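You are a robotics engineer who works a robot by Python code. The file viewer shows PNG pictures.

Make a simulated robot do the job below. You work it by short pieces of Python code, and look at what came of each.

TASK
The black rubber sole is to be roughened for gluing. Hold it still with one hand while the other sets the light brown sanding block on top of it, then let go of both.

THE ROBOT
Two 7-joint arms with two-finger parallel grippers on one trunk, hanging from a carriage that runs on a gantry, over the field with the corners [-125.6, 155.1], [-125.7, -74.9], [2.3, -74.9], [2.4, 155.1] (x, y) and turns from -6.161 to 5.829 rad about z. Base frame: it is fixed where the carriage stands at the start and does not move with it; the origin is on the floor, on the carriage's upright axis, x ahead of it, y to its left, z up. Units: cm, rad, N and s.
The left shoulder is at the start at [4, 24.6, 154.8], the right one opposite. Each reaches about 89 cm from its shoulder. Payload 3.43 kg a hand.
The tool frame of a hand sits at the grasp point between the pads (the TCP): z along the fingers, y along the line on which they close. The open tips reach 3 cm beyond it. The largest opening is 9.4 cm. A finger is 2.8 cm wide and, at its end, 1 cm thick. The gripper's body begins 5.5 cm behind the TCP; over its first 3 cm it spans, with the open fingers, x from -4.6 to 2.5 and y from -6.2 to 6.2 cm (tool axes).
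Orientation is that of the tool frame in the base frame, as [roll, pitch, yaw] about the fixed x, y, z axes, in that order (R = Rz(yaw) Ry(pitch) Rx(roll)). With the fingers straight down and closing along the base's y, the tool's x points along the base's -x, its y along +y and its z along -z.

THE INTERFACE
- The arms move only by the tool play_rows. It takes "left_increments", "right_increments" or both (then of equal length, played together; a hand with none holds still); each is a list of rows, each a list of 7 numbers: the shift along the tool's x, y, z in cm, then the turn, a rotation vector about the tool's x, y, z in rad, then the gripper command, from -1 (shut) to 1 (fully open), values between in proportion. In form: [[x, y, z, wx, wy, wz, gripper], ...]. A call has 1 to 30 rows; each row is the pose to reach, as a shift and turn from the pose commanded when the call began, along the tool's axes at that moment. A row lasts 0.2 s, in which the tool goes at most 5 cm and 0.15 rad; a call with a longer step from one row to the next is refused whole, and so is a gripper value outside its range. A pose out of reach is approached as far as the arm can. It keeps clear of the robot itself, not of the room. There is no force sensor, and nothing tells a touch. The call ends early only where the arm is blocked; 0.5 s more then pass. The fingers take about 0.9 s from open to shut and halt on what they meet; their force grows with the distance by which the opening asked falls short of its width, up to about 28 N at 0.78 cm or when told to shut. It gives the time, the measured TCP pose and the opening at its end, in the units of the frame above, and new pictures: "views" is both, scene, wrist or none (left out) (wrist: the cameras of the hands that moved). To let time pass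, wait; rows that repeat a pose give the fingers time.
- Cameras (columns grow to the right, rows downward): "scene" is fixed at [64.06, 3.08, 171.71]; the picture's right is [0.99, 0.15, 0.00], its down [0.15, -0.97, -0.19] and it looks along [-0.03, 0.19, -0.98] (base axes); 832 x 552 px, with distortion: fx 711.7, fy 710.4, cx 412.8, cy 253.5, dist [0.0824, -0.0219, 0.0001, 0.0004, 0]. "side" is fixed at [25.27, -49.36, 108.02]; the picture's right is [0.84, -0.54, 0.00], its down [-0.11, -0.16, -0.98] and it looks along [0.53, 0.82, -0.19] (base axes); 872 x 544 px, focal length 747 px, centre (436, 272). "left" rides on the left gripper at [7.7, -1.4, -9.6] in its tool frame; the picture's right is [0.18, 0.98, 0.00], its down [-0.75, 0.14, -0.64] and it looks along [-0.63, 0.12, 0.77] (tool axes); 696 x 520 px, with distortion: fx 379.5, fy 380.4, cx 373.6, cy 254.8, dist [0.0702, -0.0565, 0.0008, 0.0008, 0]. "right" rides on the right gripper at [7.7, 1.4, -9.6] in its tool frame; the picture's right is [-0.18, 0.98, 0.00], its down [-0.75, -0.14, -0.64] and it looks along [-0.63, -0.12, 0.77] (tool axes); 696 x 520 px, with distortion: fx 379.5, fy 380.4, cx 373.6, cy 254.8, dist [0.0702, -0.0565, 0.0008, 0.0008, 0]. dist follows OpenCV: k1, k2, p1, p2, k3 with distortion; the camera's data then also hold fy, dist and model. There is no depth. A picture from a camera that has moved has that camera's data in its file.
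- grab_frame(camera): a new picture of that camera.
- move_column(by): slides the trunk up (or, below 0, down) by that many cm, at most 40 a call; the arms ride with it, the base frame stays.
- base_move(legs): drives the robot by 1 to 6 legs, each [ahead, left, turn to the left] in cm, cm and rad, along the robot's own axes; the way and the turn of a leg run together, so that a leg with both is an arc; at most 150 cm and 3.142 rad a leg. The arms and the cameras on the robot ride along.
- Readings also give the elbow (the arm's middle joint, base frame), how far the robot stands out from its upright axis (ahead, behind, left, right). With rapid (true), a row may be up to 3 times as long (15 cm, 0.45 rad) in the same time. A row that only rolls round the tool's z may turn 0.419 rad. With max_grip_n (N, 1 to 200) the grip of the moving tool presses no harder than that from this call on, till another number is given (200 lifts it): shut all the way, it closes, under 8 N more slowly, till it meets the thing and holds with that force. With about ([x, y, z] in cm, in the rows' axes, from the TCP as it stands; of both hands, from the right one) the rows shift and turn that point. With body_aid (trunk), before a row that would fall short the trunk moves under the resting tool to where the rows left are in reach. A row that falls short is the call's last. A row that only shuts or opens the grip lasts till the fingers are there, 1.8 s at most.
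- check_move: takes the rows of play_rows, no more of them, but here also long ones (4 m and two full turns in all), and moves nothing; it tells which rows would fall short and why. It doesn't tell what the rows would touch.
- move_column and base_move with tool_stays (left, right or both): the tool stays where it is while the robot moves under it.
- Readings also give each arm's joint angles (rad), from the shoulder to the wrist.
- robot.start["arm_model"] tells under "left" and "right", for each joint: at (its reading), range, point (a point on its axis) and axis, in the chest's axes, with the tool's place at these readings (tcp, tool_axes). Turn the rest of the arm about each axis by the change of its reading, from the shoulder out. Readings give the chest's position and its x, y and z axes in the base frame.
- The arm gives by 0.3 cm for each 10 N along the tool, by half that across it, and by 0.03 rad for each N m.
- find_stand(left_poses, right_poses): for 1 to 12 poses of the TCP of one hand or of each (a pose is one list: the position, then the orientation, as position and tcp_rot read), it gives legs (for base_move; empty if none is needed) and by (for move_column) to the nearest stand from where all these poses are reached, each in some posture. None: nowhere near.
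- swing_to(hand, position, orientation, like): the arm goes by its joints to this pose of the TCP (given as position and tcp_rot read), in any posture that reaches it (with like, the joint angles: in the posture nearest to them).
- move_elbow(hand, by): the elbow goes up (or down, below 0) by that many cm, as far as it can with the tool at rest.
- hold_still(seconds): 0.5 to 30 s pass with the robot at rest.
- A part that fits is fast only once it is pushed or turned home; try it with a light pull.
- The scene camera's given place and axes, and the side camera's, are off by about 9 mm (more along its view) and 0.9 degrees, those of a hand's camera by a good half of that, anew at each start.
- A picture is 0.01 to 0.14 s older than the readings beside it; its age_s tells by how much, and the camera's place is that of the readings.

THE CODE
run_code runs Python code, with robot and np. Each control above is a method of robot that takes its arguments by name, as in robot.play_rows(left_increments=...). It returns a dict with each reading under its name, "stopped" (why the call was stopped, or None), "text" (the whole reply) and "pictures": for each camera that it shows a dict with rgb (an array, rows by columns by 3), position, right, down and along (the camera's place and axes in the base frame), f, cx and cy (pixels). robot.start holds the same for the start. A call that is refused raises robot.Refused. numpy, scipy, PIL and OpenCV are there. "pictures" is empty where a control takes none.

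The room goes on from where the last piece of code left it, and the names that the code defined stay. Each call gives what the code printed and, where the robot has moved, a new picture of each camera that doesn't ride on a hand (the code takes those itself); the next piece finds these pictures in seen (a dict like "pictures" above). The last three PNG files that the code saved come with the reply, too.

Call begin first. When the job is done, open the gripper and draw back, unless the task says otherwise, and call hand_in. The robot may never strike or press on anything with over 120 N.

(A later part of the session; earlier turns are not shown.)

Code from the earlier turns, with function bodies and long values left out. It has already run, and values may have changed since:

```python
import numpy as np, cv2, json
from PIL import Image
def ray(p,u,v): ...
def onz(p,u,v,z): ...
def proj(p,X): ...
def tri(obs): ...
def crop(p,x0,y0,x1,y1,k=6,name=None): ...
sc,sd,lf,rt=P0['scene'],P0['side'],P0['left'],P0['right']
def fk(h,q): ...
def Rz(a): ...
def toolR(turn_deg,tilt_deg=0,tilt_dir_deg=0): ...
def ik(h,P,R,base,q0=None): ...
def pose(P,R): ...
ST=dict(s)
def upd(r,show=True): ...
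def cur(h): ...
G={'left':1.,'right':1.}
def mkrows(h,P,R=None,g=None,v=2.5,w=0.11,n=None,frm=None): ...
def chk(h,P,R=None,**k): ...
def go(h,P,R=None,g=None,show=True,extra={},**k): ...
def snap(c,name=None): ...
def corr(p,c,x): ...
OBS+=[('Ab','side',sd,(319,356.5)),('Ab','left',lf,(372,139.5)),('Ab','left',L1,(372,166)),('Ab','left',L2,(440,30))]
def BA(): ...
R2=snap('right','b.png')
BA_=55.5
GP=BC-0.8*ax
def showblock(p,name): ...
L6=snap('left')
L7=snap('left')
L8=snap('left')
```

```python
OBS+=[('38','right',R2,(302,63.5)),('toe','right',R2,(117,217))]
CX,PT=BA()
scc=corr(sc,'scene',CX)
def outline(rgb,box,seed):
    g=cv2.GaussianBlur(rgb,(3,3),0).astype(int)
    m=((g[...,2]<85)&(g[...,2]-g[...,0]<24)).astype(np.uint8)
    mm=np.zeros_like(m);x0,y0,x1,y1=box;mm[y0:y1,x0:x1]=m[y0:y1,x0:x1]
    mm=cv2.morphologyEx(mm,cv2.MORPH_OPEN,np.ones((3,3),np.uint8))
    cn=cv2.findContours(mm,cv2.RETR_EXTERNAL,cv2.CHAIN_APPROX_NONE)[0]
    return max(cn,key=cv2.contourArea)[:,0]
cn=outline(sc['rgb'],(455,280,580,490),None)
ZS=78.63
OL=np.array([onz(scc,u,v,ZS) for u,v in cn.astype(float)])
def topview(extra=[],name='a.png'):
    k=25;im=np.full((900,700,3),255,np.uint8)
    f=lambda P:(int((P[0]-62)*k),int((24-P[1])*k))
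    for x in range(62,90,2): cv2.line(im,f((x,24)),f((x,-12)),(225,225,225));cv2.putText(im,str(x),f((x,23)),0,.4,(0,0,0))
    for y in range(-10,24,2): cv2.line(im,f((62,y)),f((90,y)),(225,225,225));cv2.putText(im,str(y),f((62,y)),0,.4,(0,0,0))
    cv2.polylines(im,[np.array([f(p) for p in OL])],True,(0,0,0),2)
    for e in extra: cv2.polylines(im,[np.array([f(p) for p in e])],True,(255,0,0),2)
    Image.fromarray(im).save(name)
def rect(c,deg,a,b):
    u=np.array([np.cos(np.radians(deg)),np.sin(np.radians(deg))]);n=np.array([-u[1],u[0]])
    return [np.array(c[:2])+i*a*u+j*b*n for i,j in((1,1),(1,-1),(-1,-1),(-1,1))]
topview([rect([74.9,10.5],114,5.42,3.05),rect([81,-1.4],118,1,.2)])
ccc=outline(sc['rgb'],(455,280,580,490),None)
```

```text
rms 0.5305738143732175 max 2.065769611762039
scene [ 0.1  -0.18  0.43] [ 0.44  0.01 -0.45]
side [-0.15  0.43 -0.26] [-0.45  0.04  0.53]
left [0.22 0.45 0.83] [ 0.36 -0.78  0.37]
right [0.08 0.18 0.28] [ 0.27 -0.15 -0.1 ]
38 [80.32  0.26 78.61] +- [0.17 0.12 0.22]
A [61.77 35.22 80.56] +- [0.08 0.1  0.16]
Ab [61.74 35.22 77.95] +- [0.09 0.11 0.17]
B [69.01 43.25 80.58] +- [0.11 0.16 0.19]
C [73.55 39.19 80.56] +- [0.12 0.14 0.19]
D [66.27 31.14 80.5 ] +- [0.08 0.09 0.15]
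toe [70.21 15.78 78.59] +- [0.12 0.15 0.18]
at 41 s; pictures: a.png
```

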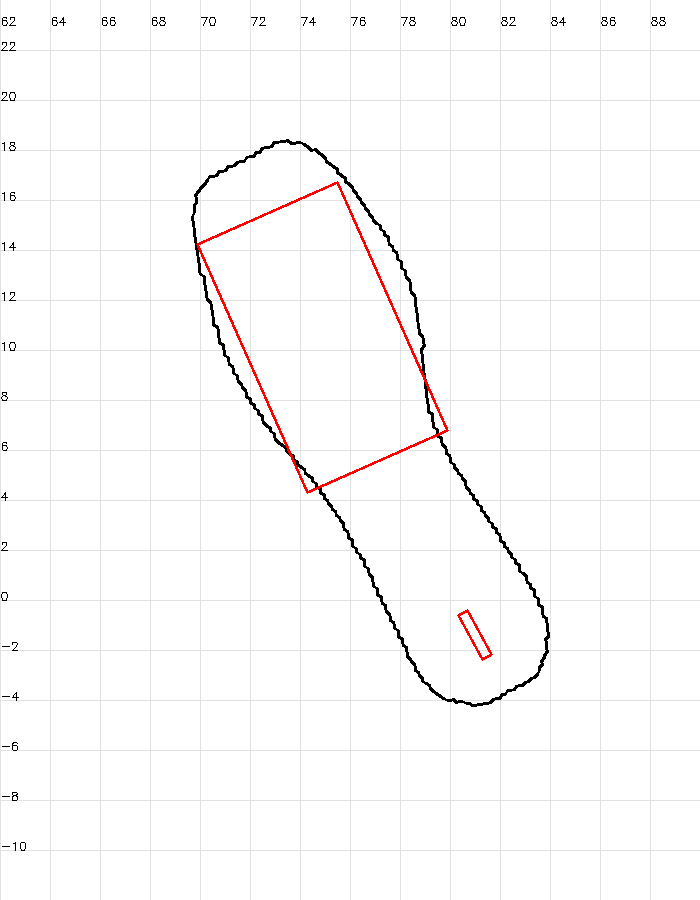

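```python
RR=toolR(207,42,27)
def rtcp(c): return np.array(c,float)-RR@np.array([-1.4,0,3])
print(rtcp([81,-1.5,ZS]))
r=chk('right',rtcp([77,-3,86]),RR,g=-1)
if 'every row' in r['text']:
    go('right',rtcp([77,-3,86]),RR,g=-1,v=1.5,extra={'max_grip_n':16})
    r=upd(robot.move_column(by=-7.5,tool_stays='both'))
    print([l for l in r['text'].split('\n') if 'reach' in l or 'short' in l])
    chk('right',rtcp([81,-1.5,ZS-.6]),RR)
    chk('left',[74.35,11.95,82.2],toolR(-68))
R3=snap('right','a.png')
```

```text
[80.14 -1.94 81.8 ]
every row is in reach
t 42.8 stopped None base [1.86, -1.15, -0.081] chest z 120.89
  left [71.63, 25.19, 85.52] [-3.141, -0.001, 2.007] w 6.12 q [0.888, 0.096, 0.168, 0.831, -0.433, -1.738, -0.808] elb [35.9, 24.6, 101.89]
  right [76.01, -3.57, 89.32] [-3.14, -0.739, 0.477] w 4.9 q [1.197, 0.058, -1.152, 0.78, -0.728, -0.442, -1.899] elb [36.0, -27.48, 109.67]
t 44.9 stopped None base [1.87, -1.15, -0.081] chest z 113.63
  left [71.54, 25.05, 85.66] [-3.141, -0.001, 2.007] w 6.12 q [0.942, 0.063, 0.229, 0.948, -0.45, -1.918, -0.815] elb [37.09, 23.83, 96.1]
  right [76.0, -3.57, 89.29] [-3.136, -0.738, 0.469] w 0.05 q [1.278, 0.08, -1.072, 0.862, -0.883, -0.504, -1.815] elb [36.72, -28.56, 105.12]
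[]
every row is in reach
every row is in reach
at 45 s; pictures: scene, side, a.png
```

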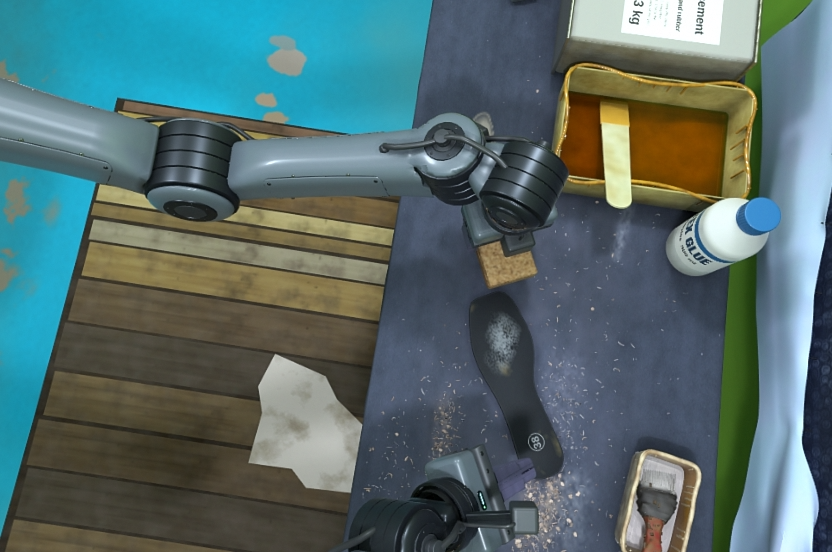

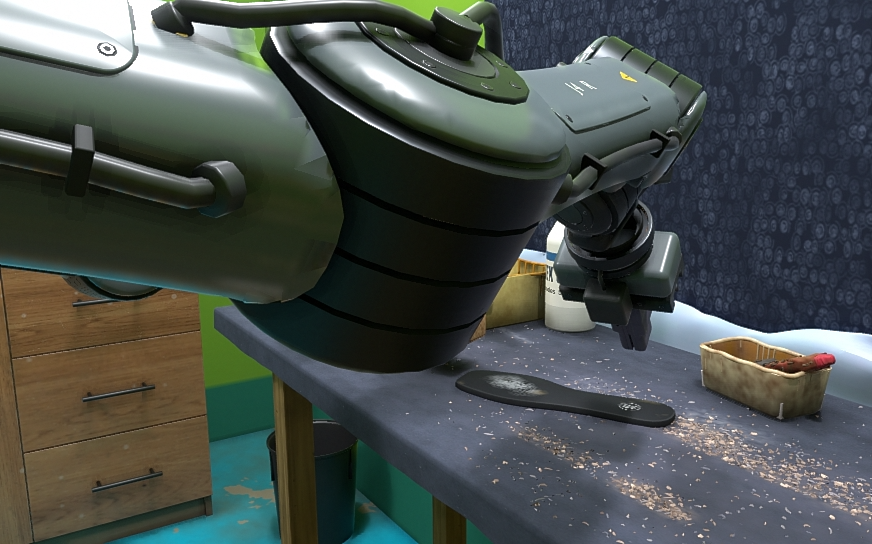

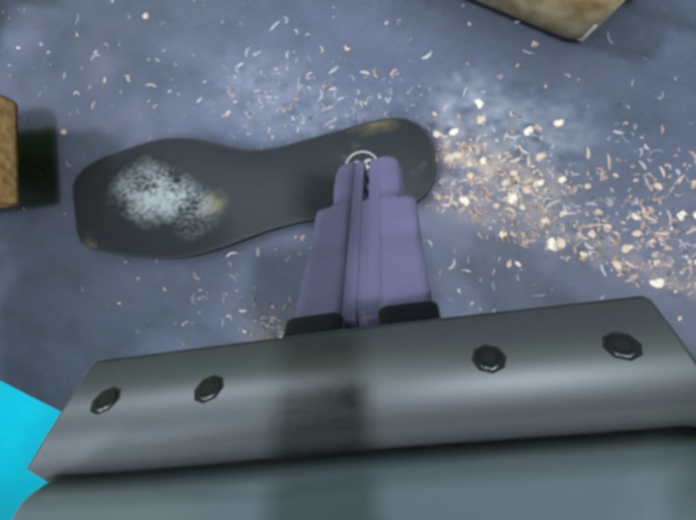

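```python
def tipR():
    p,R=cur('right');return p+R@[-1.4,0,3]
go('right',rtcp([81,-1.5,ZS+3.5]),RR,v=1.5,show=False)
go('right',rtcp([81,-1.5,ZS+1.2]),RR,v=.6)
print(tipR())
R4=snap('right','a.png');p=snap('side');crop(p,560,320,720,440,6,'b.png')
```

```text
t 47.6 stopped None base [1.87, -1.15, -0.081] chest z 113.71
  left [71.65, 25.09, 85.53] [-3.141, -0.001, 2.007] w 6.12 q [0.941, 0.063, 0.227, 0.946, -0.45, -1.915, -0.815] elb [37.0, 23.55, 96.17]
  right [80.03, -2.11, 82.95] [3.139, -0.729, 0.473] w 0.05 q [1.267, -0.251, -0.529, 0.166, -0.492, -0.55, -2.676] elb [36.34, -18.47, 106.4]
[80.88 -1.68 79.78]
at 48 s; pictures: scene, side, a.png, b.png
```

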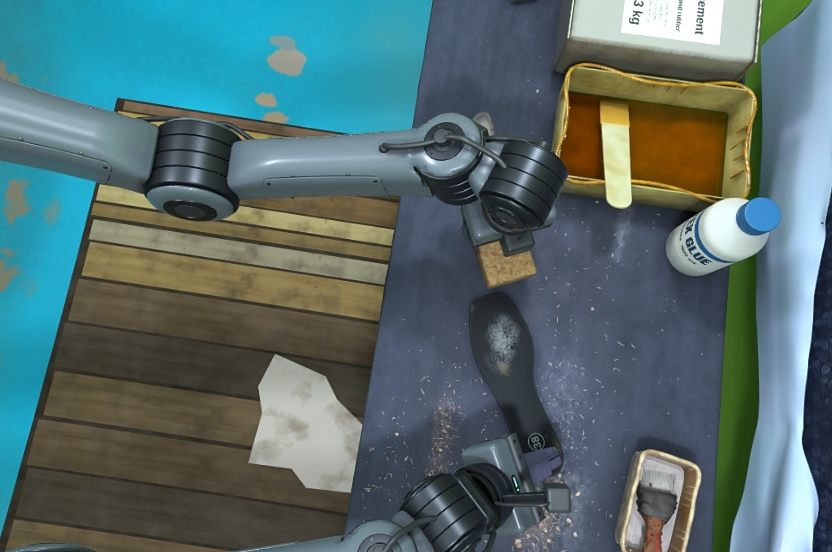

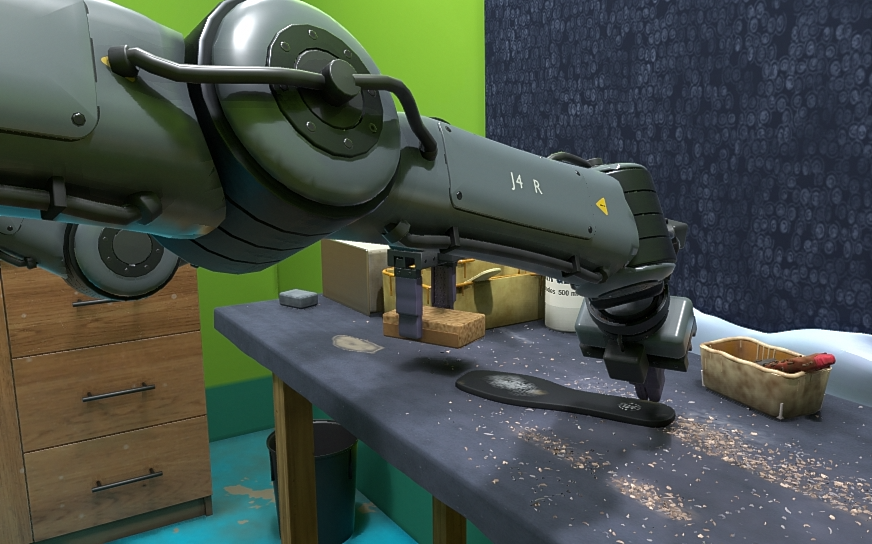

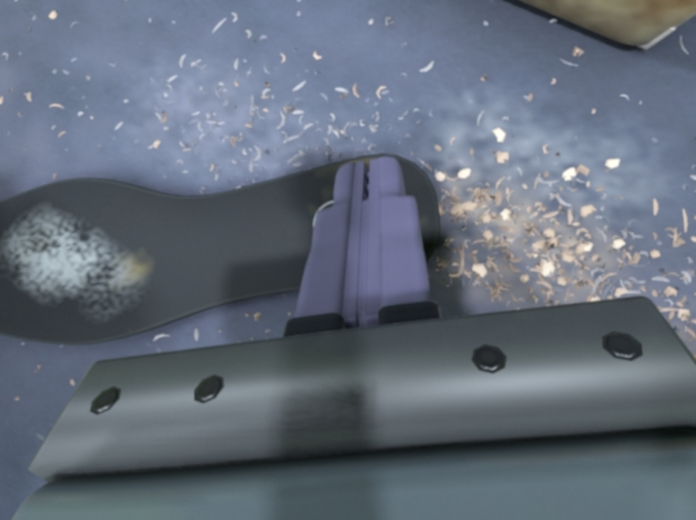

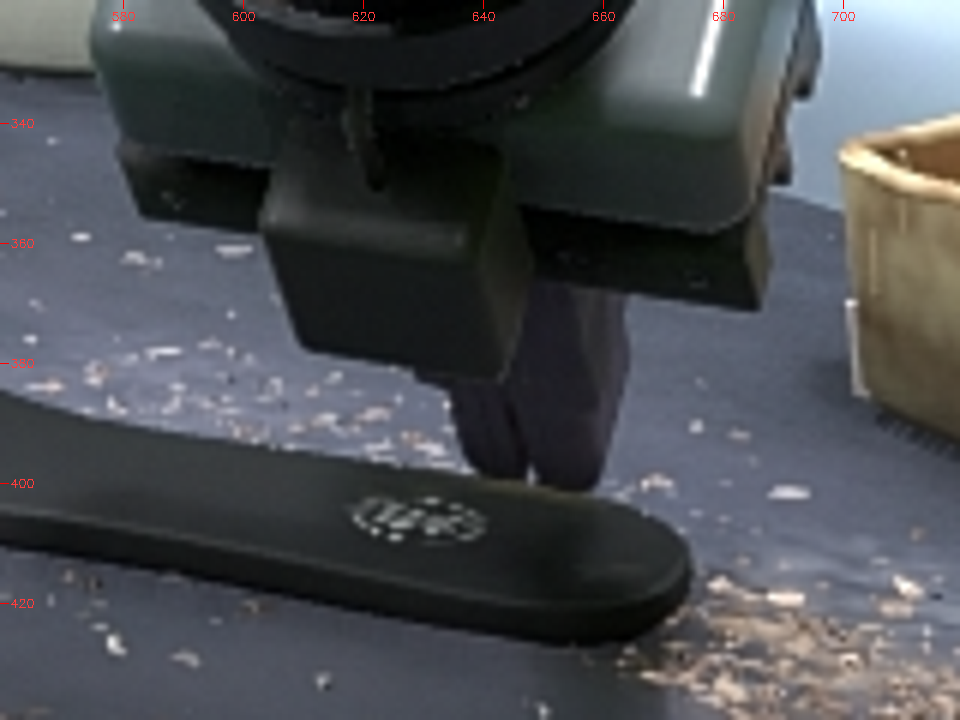

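```python
RR=toolR(205,47,25)
go('right',rtcp([80.9,-1.4,ZS+1.2]),RR,n=4,show=False)
upd(robot.move_column(by=-1.5,tool_stays='both'))
def nudge(h,d,n=2,**k):
    p,R=cur(h);dt=R.T@np.array(d,float)
    rows=[[float(x) for x in np.r_[dt*(i+1)/n,0,0,0,G[h]]] for i in range(n)]
    return upd(robot.play_rows(**{h+'_increments':rows+[rows[-1]]},**k),False)
z0=tipR()[2];cum=0;print(tipR())
for i in range(6):
    r=nudge('right',[0,0,-.25]);cum+=.25
    t=tipR();print(round(z0-cum,2),t,'lag',round(t[2]-(z0-cum),2),ST['right_tcp_rot'],'q4',ST['right_joint angles'][3],r['stopped'],ST['chest position'][2])
    if t[2]-(z0-cum)>.3: break
R5=snap('right','a.png');p=snap('side');crop(p,560,320,720,440,6,'b.png')
```

```text
t 49.9 stopped None base [1.87, -1.15, -0.081] chest z 112.12
  left [71.66, 25.1, 85.58] [-3.141, -0.001, 2.007] w 6.12 q [0.956, 0.058, 0.232, 0.963, -0.44, -1.948, -0.826] elb [37.32, 23.34, 95.46]
  right [79.84, -1.96, 82.88] [-3.139, -0.827, 0.437] w 0.05 q [1.119, -0.106, -0.735, 0.586, -0.532, -0.586, -2.388] elb [35.35, -22.38, 99.47]
[80.98 -1.42 79.82]
79.57 [80.89 -1.41 79.6 ] lag 0.03 [-3.14, -0.827, 0.437] q4 0.571 None 112.12
79.32 [81.07 -1.41 79.33] lag 0.01 [-3.139, -0.827, 0.437] q4 0.567 None 112.12
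79.07 [81.09 -1.27 79.09] lag 0.02 [-3.139, -0.827, 0.437] q4 0.56 None 112.12
78.82 [81.05 -1.36 78.79] lag -0.03 [-3.139, -0.827, 0.437] q4 0.552 None 112.12
78.57 [81.01 -1.38 78.91] lag 0.35 [-3.138, -0.831, 0.436] q4 0.55 None 112.12
at 53 s; pictures: scene, side, a.png, b.png
```

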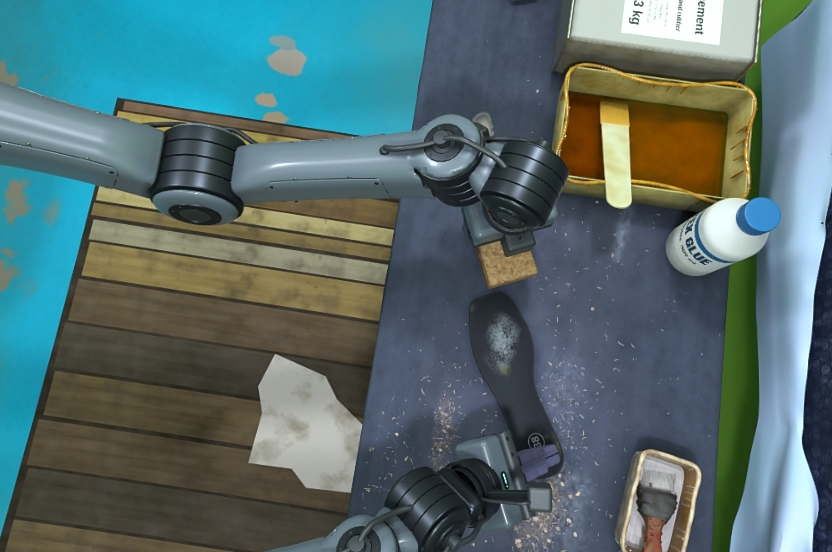

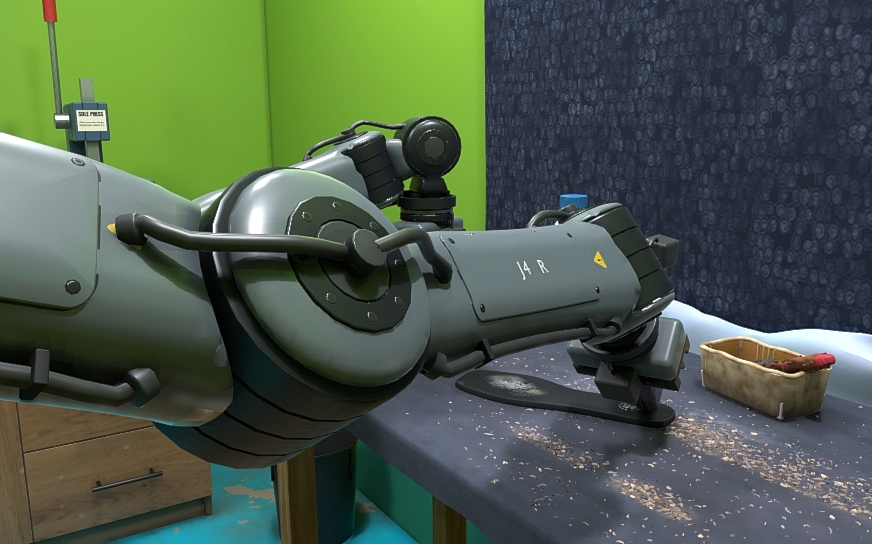

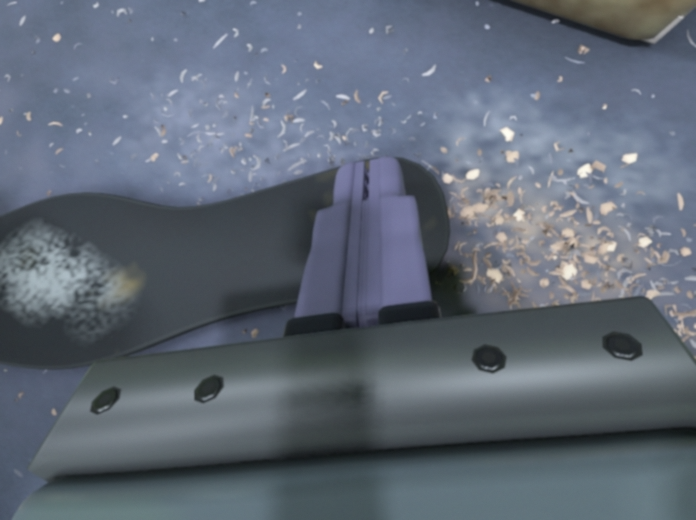

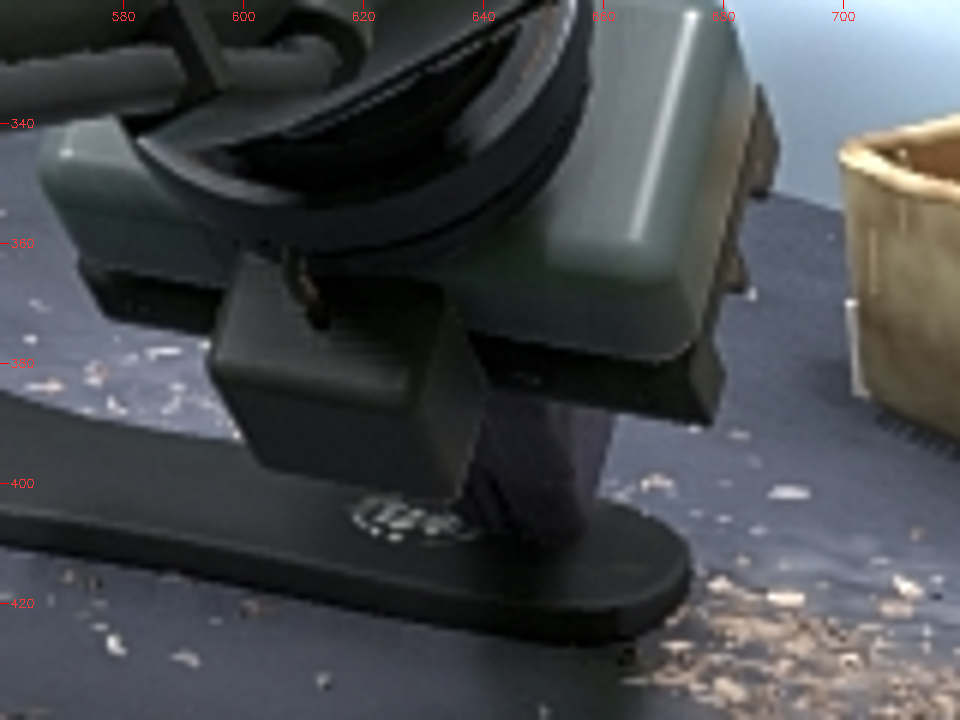

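```python
r=nudge('right',[0,0,-.15]);cum+=.15
t=tipR();print(round(z0-cum,2),t,'lag',round(t[2]-(z0-cum),2),ST['right_tcp_rot'],r['stopped'])
# block centre relative to the left TCP, from the wrist picture
Pl,Rl=cur('left');Lc=corr(snap('left'),'left',CX)
ztop=Pl[2]-(81.63-80.56)
e1=onz(Lc,279,54,ztop);e2=onz(Lc,517,91,ztop);print(Rl.T@(e1-Pl),Rl.T@(e2-Pl))
u=np.array([np.cos(np.radians(112)),np.sin(np.radians(112)),0])
TP=np.array([74.65,11.2,0])+0.85*u
RL=toolR(-68)
r=chk('left',[TP[0],TP[1],84.3],RL)
if 'every row' in r['text']: go('left',[TP[0],TP[1],84.3],RL,v=1.2)
print(tipR())
LA=snap('left','a.png');R6=snap('right','b.png')
```

```text
78.42 [81.06 -1.35 78.91] lag 0.49 [-3.139, -0.833, 0.44] None
[ 4.23 -2.86  1.06] [4.4  3.09 1.07]
every row is in reach
t 57.0 stopped None base [1.87, -1.15, -0.081] chest z 112.3
  left [74.38, 11.95, 84.21] [3.141, -0.004, 1.955] w 6.12 q [1.107, -0.063, 0.033, 0.641, -0.335, -1.759, -0.737] elb [39.28, 18.57, 99.83]
  right [79.91, -1.91, 81.96] [-3.139, -0.835, 0.44] w 0.05 q [1.115, -0.117, -0.747, 0.552, -0.506, -0.552, -2.403] elb [35.32, -22.54, 99.52]
[81.07 -1.36 78.91]
at 57 s; pictures: scene, side, a.png, b.png
```

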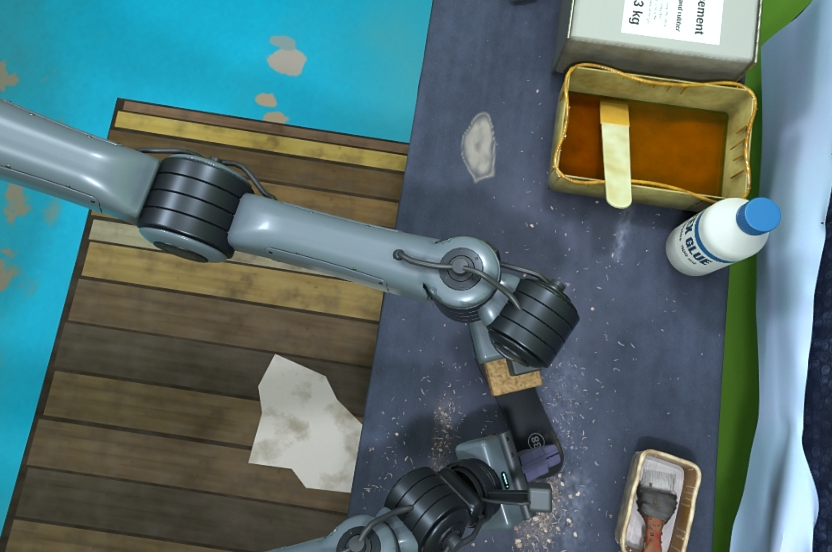

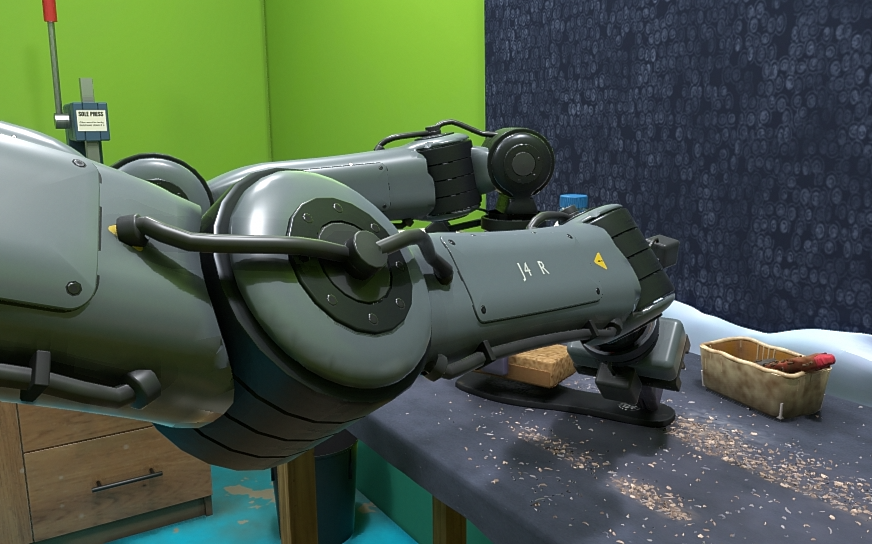

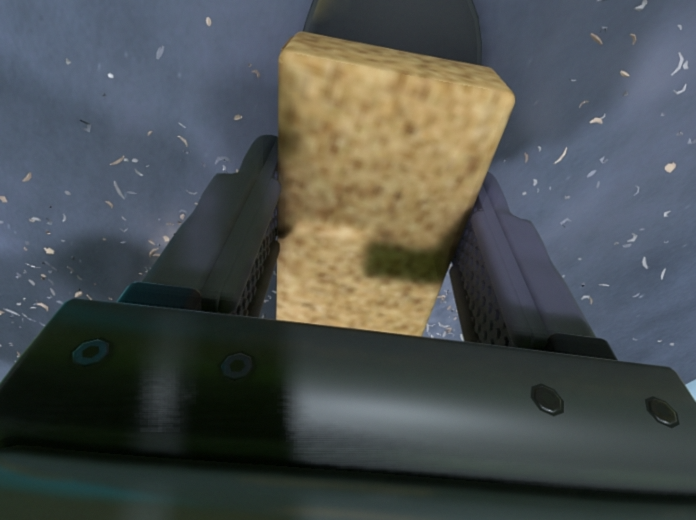

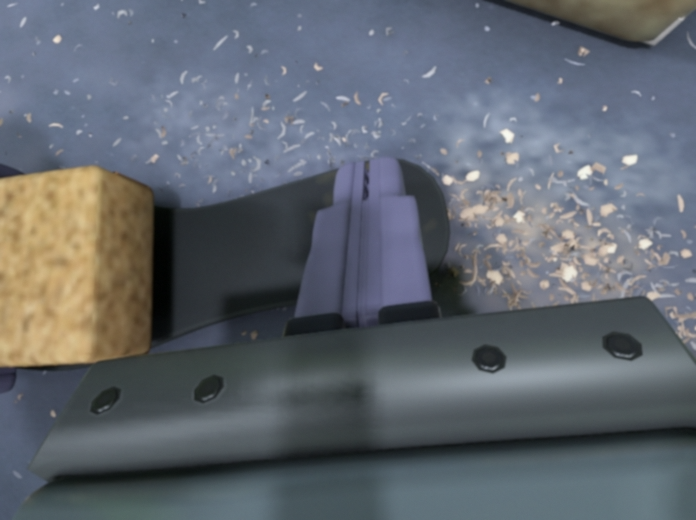

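```python
TP=np.array([74.65,11.2,0])+1.1*u
go('left',[TP[0],TP[1],83.1],RL,v=.5,show=False)
zl=cur('left')[0][2];c2=0;print(cur('left')[0])
for i in range(7):
    r=nudge('left',[0,0,-.2]);c2+=.2
    t=cur('left')[0];lag=t[2]-(zl-c2)
    print(round(zl-c2,2),t,'lag',round(lag,2),ST['left_tcp_rot'],r['stopped'],'right tip',tipR())
    if lag>.17: break
LB=snap('left','a.png');R7=snap('right','b.png');p=snap('side');crop(p,440,320,700,440,4,'c.png')
```

```text
[74.24 12.32 83.16]
82.96 [74.35 12.2  82.75] lag -0.21 [-3.14, 0.004, 1.954] None right tip [81.07 -1.36 78.91]
82.76 [74.21 12.23 82.74] lag -0.02 [-3.14, 0.005, 1.954] None right tip [81.07 -1.36 78.91]
82.56 [74.35 12.16 82.58] lag 0.02 [-3.14, 0.004, 1.954] None right tip [81.07 -1.36 78.91]
82.36 [74.36 12.15 82.54] lag 0.18 [3.14, 0.001, 1.955] None right tip [81.23 -1.27 78.74]
at 61 s; pictures: scene, side, a.png, b.png, c.png
```

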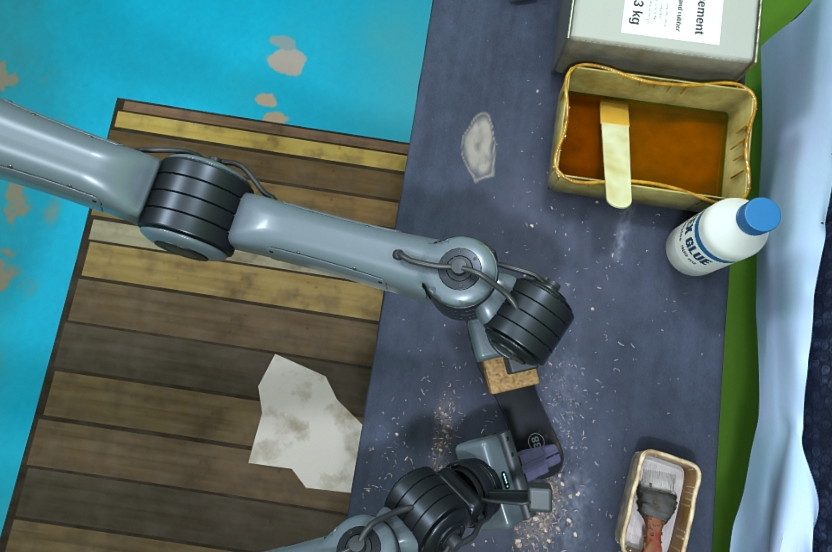

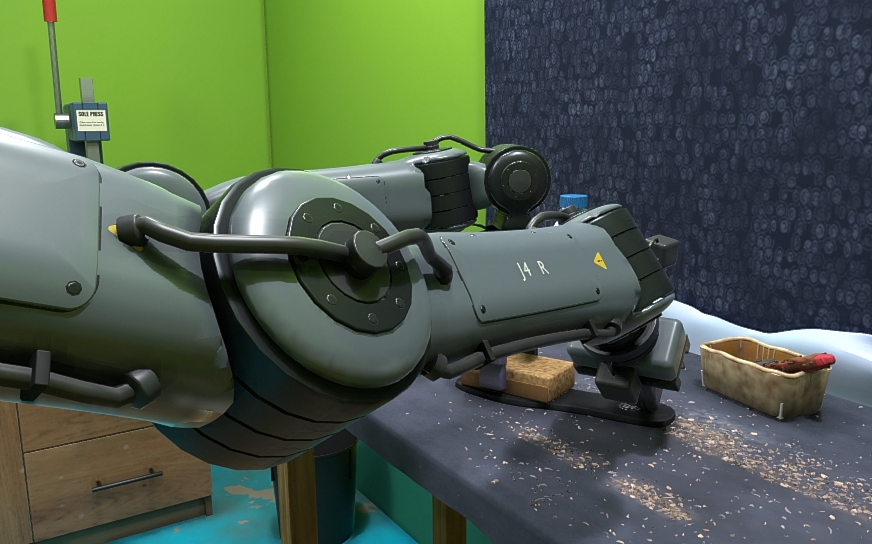

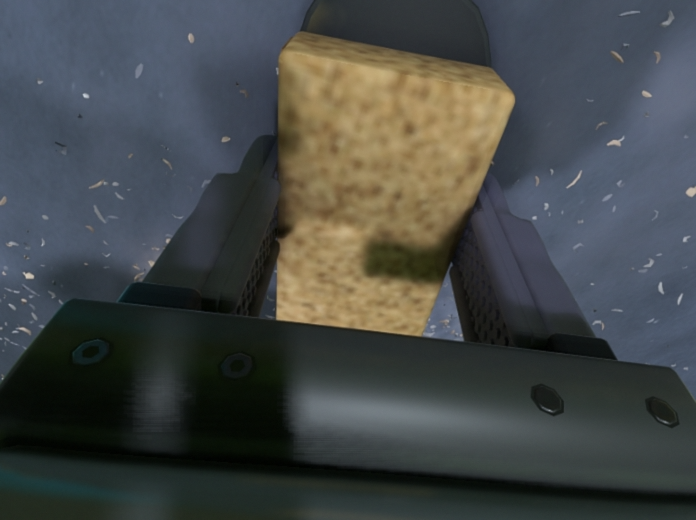

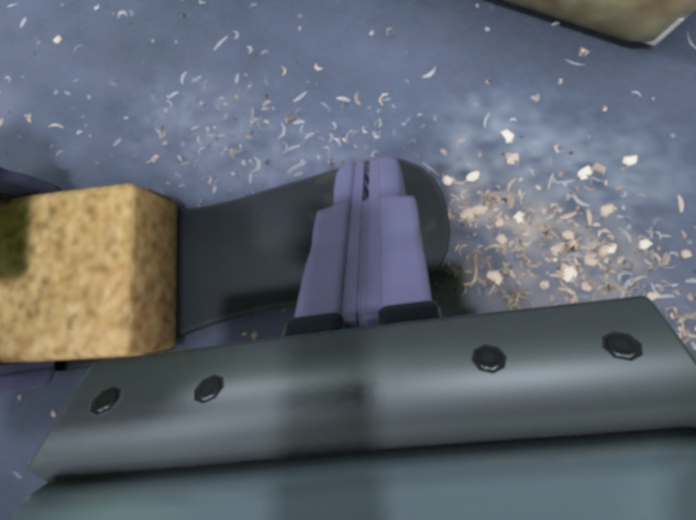

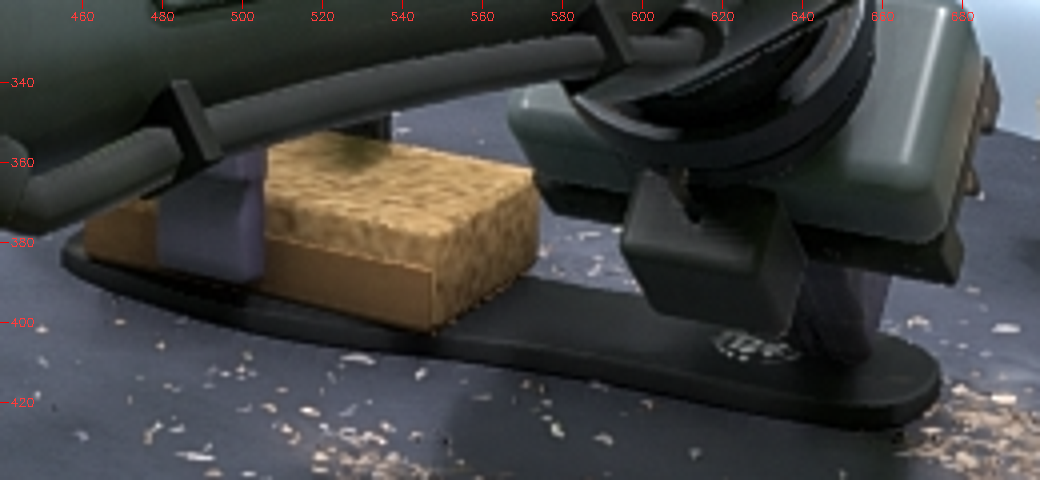

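```python
r=nudge('left',[0,0,-.15]);c2+=.15
t=cur('left')[0];lag=t[2]-(zl-c2);print(round(zl-c2,2),t,'lag',round(lag,2),ST['left_tcp_rot'])
LC=snap('left')
# how far the table moved in the wrist picture over this step
g=lambda p:cv2.cvtColor(p['rgb'],cv2.COLOR_RGB2GRAY).astype(np.float32)
print(cv2.phaseCorrelate(g(LB)[0:200,530:696],g(LC)[0:200,530:696]),cv2.phaseCorrelate(g(LB)[0:200,0:200],g(LC)[0:200,0:200]))
if lag>.15:
    upd(robot.hold_still(seconds=0.6),False)
    gs=[0.3,0.4,0.5,0.62,0.75,0.85,0.85,0.85]
    upd(robot.play_rows(left_increments=[[0,0,0,0,0,0,x] for x in gs]));G['left']=.85
    upd(robot.hold_still(seconds=0.8),False)
    print(tipR())
LD=snap('left','a.png');R8=snap('right','b.png');p=snap('side');crop(p,440,320,700,440,4,'c.png')
```

```text
82.21 [74.38 12.15 82.53] lag 0.32 [3.14, -0.001, 1.955]
((-0.32615542957586285, 0.2703141801763991), 0.9794860899183485) ((-0.5063933600701063, -0.12498302911021142), 0.9915438063621521)
t 65.3 stopped None base [1.87, -1.15, -0.081] chest z 112.3
  left [74.11, 12.4, 82.11] [3.14, 0.003, 1.95] w 8.69 q [1.08, -0.054, 0.028, 0.63, -0.339, -1.717, -0.74] elb [38.95, 19.06, 99.03]
  right [80.05, -1.82, 81.79] [-3.139, -0.835, 0.44] w 0.05 q [1.115, -0.117, -0.747, 0.552, -0.506, -0.552, -2.403] elb [35.32, -22.54, 99.52]
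[81.21 -1.27 78.74]
at 66 s; pictures: scene, side, a.png, b.png, c.png
```

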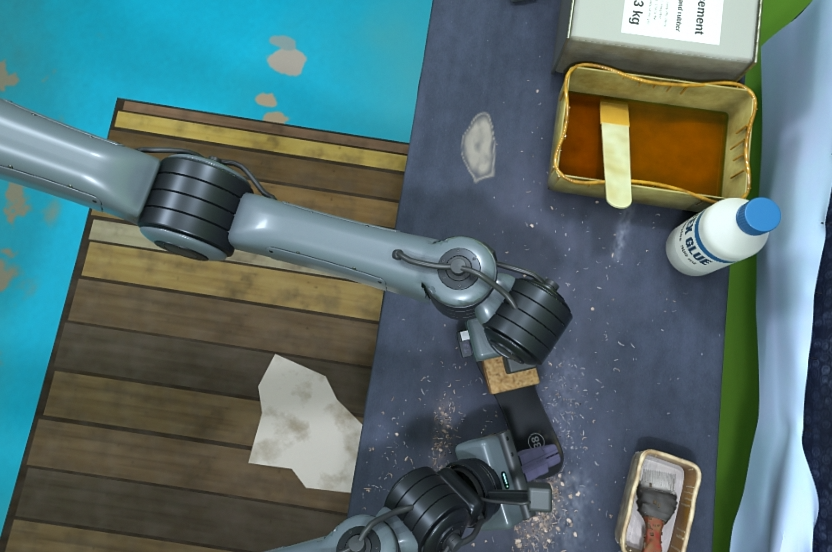

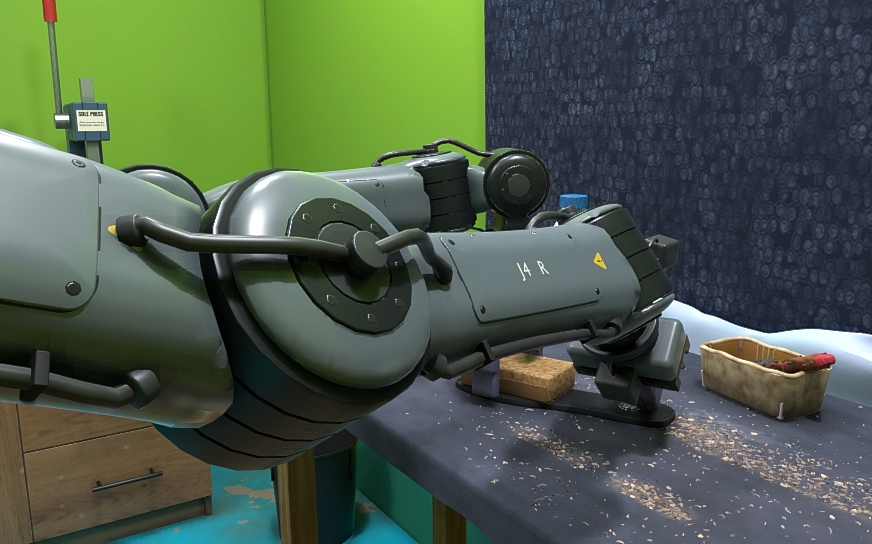

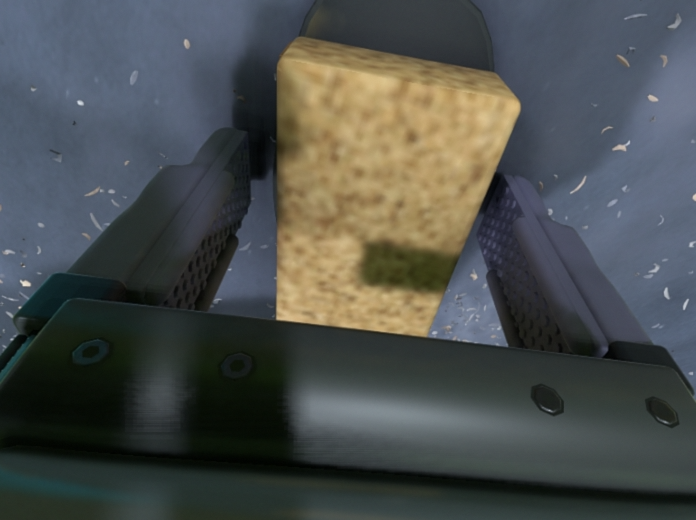

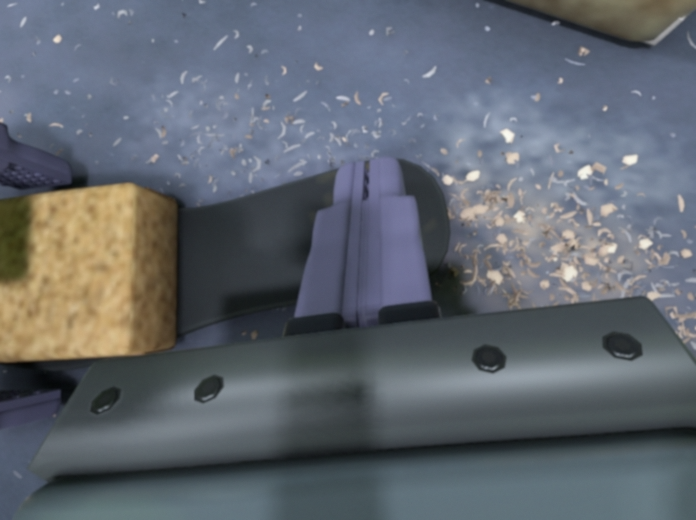

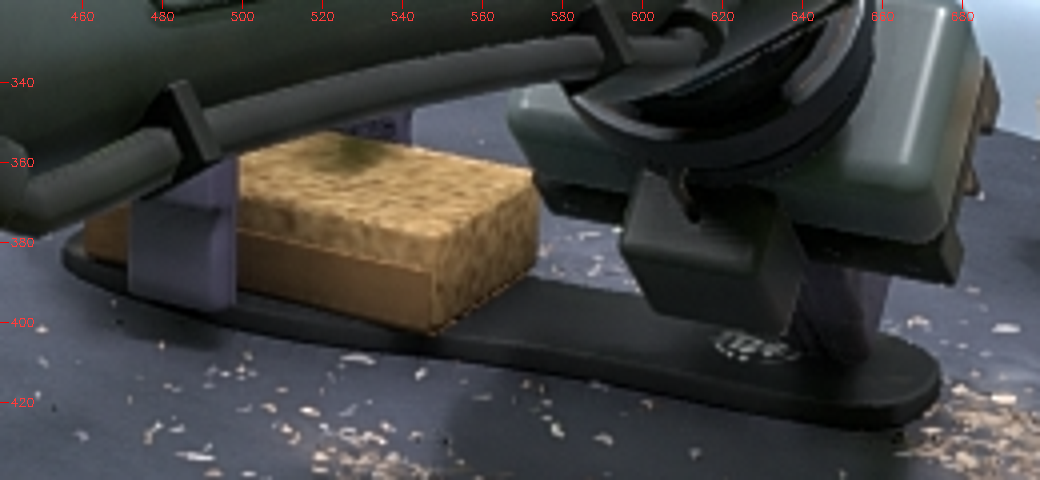

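```python
p,R=cur('left')
r=chk('left',p+[0,0,6],R)
r=nudge('left',[0,0,6],n=6);print(cur('left')[0],tipR(),r['stopped'])
upd(robot.hold_still(seconds=0.6),False)
r=nudge('right',[0,0,1.5],n=3)
r=nudge('right',[-1.5,-1,4],n=3);print(tipR(),r['stopped'])
upd(robot.move_column(by=14))
```

```text
every row is in reach
[74.14 12.21 88.27] [81.22 -1.27 78.74] None
[79.5  -2.29 83.74] None
t 73.0 stopped None base [1.86, -1.15, -0.081] chest z 125.93
  left [74.03, 12.24, 102.07] [3.142, 0.003, 1.95] w 8.69 q [1.127, -0.075, 0.075, 0.717, -0.354, -1.859, -0.735] elb [39.43, 18.3, 114.4]
  right [78.3, -2.85, 100.91] [-3.139, -0.825, 0.437] w 0.05 q [1.087, -0.028, -0.686, 0.822, -0.656, -0.728, -2.288] elb [34.91, -25.47, 112.63]
at 73 s; pictures: scene, side
```

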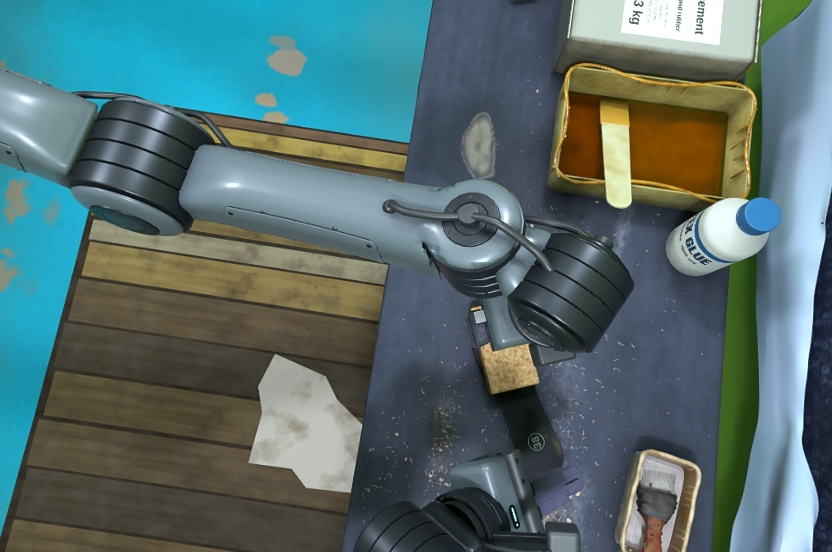

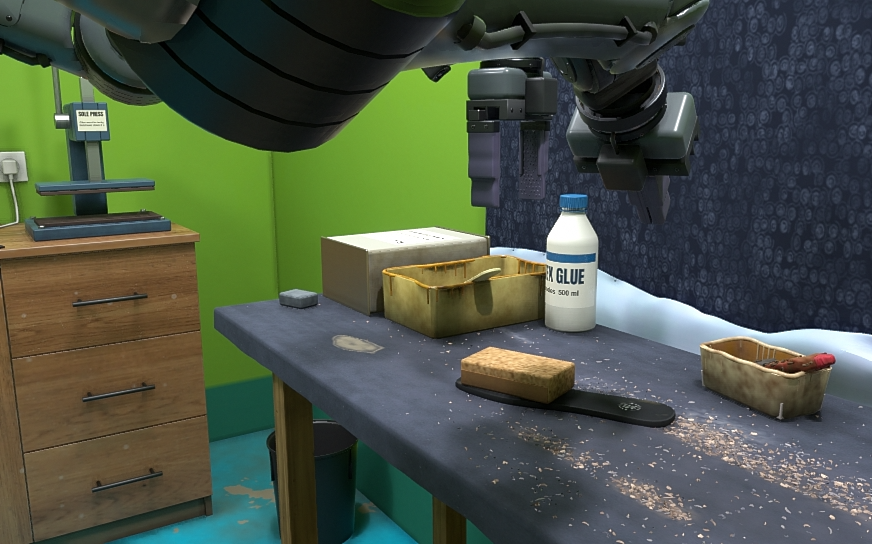

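```python
upd(robot.move_column(by=16),False)
p,R=cur('left');r=chk('left',[62,31,p[2]-6],R,g=1)
if 'every row' in r['text']: go('left',[62,31,p[2]-6],R,g=1,show=False)
p,R=cur('right');r=chk('right',[68,-10,p[2]-2],R,g=1)
if 'every row' in r['text']: go('right',[68,-10,p[2]-2],R,g=1,show=False)
upd(robot.hold_still(seconds=2))
F=snap('scene');Fs=snap('side')
a=crop(sc,440,275,600,495,3);b=crop(F,440,275,600,495,3);Image.fromarray(np.hstack([a,b])).save('a.png')
crop(Fs,440,320,700,440,4,'b.png')
Image.fromarray(((sc['rgb'].astype(int)+F['rgb'])//2).astype(np.uint8)).save('c.png')
```

```text
left hand would fall short: row 5, 6, 7, 8, 9, 10 (row 5: joint 6 at its end (1 is at the shoulder); short by 2.2 cm and 0.0 rad; another posture of the arm reaches the last pose; with body_aid the robot looks for a place from which the rows are in reach)
every row is in reach
t 79.1 stopped None base [1.87, -1.15, -0.081] chest z 141.98
  left [74.2, 12.26, 118.03] [3.142, 0.003, 1.95] w 8.69 q [1.131, -0.073, 0.075, 0.71, -0.358, -1.855, -0.731] elb [39.34, 18.09, 130.3]
  right [67.94, -9.88, 115.11] [-3.14, -0.827, 0.434] w 9.4 q [0.764, 0.246, -0.579, 1.47, -0.894, -0.894, -2.061] elb [28.25, -34.61, 119.82]
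at 79 s; pictures: scene, side, a.png, b.png, c.png
```

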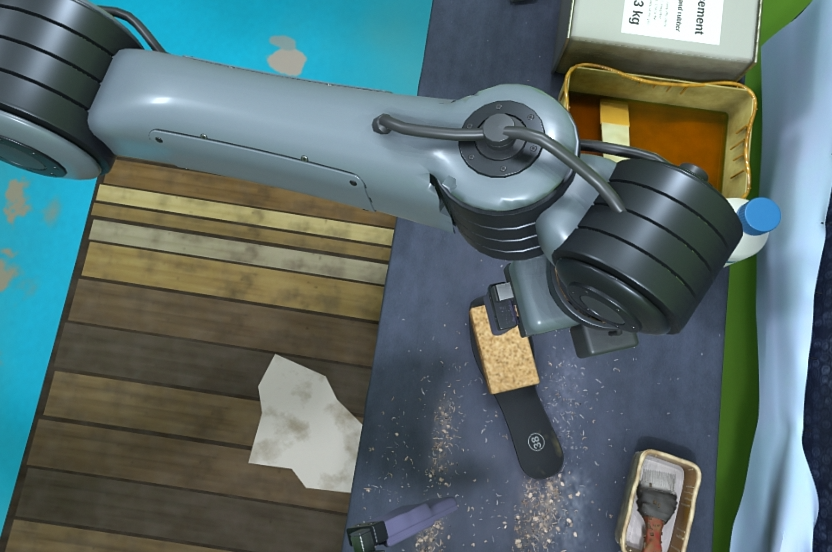

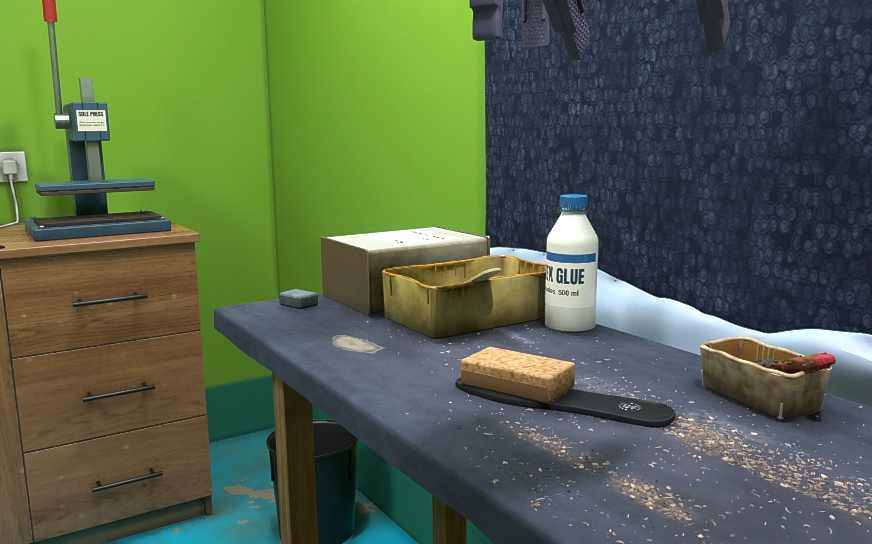

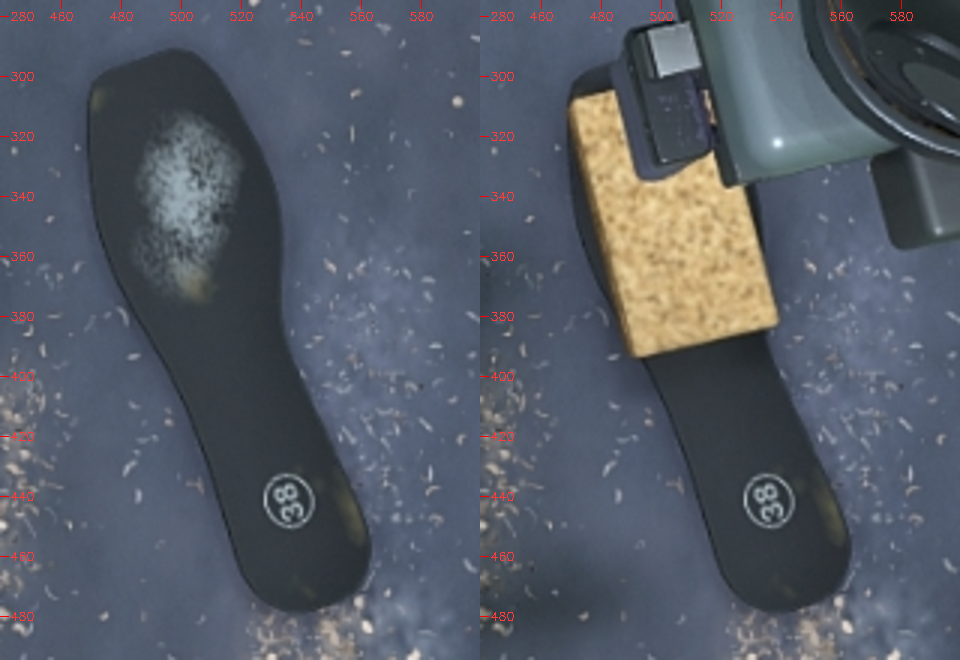

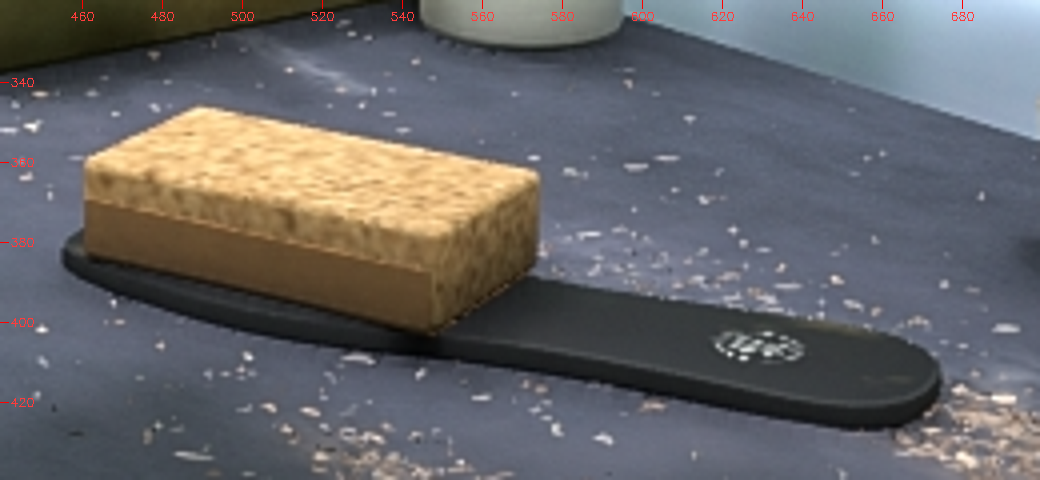

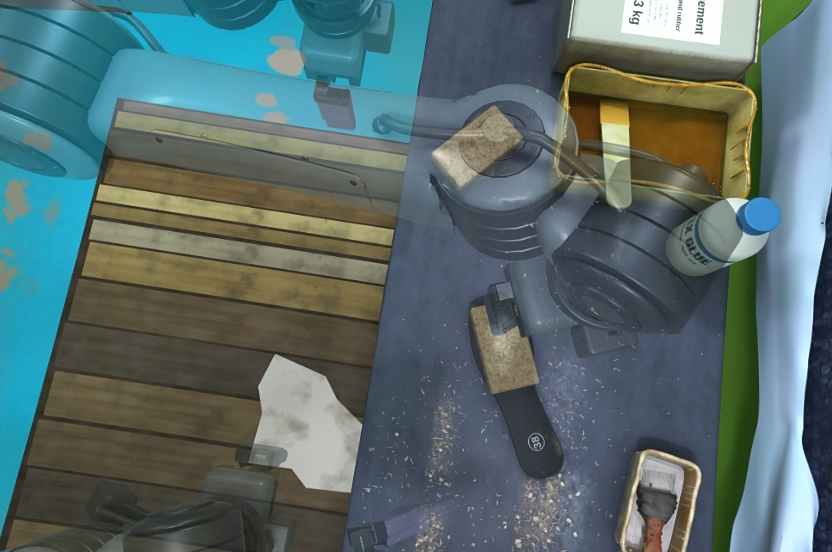

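```python
p,R=cur('left');Rn=toolR(-68,20,0)
r=chk('left',[70,34,115],Rn,g=1)
if 'every row' in r['text']: go('left',[70,34,115],Rn,g=1,show=False)
upd(robot.hold_still(seconds=1.5))
```

```text
every row is in reach
t 82.8 stopped None base [1.87, -1.15, -0.081] chest z 141.98
  left [69.81, 34.04, 115.13] [2.819, 0.13, 1.934] w 9.42 q [0.724, 0.086, 0.443, 1.365, -0.602, -1.766, -0.962] elb [32.44, 25.19, 118.16]
  right [67.94, -9.89, 115.12] [-3.14, -0.827, 0.434] w 9.4 q [0.764, 0.246, -0.579, 1.47, -0.894, -0.894, -2.061] elb [28.25, -34.61, 119.82]
at 83 s; pictures: scene, side
```

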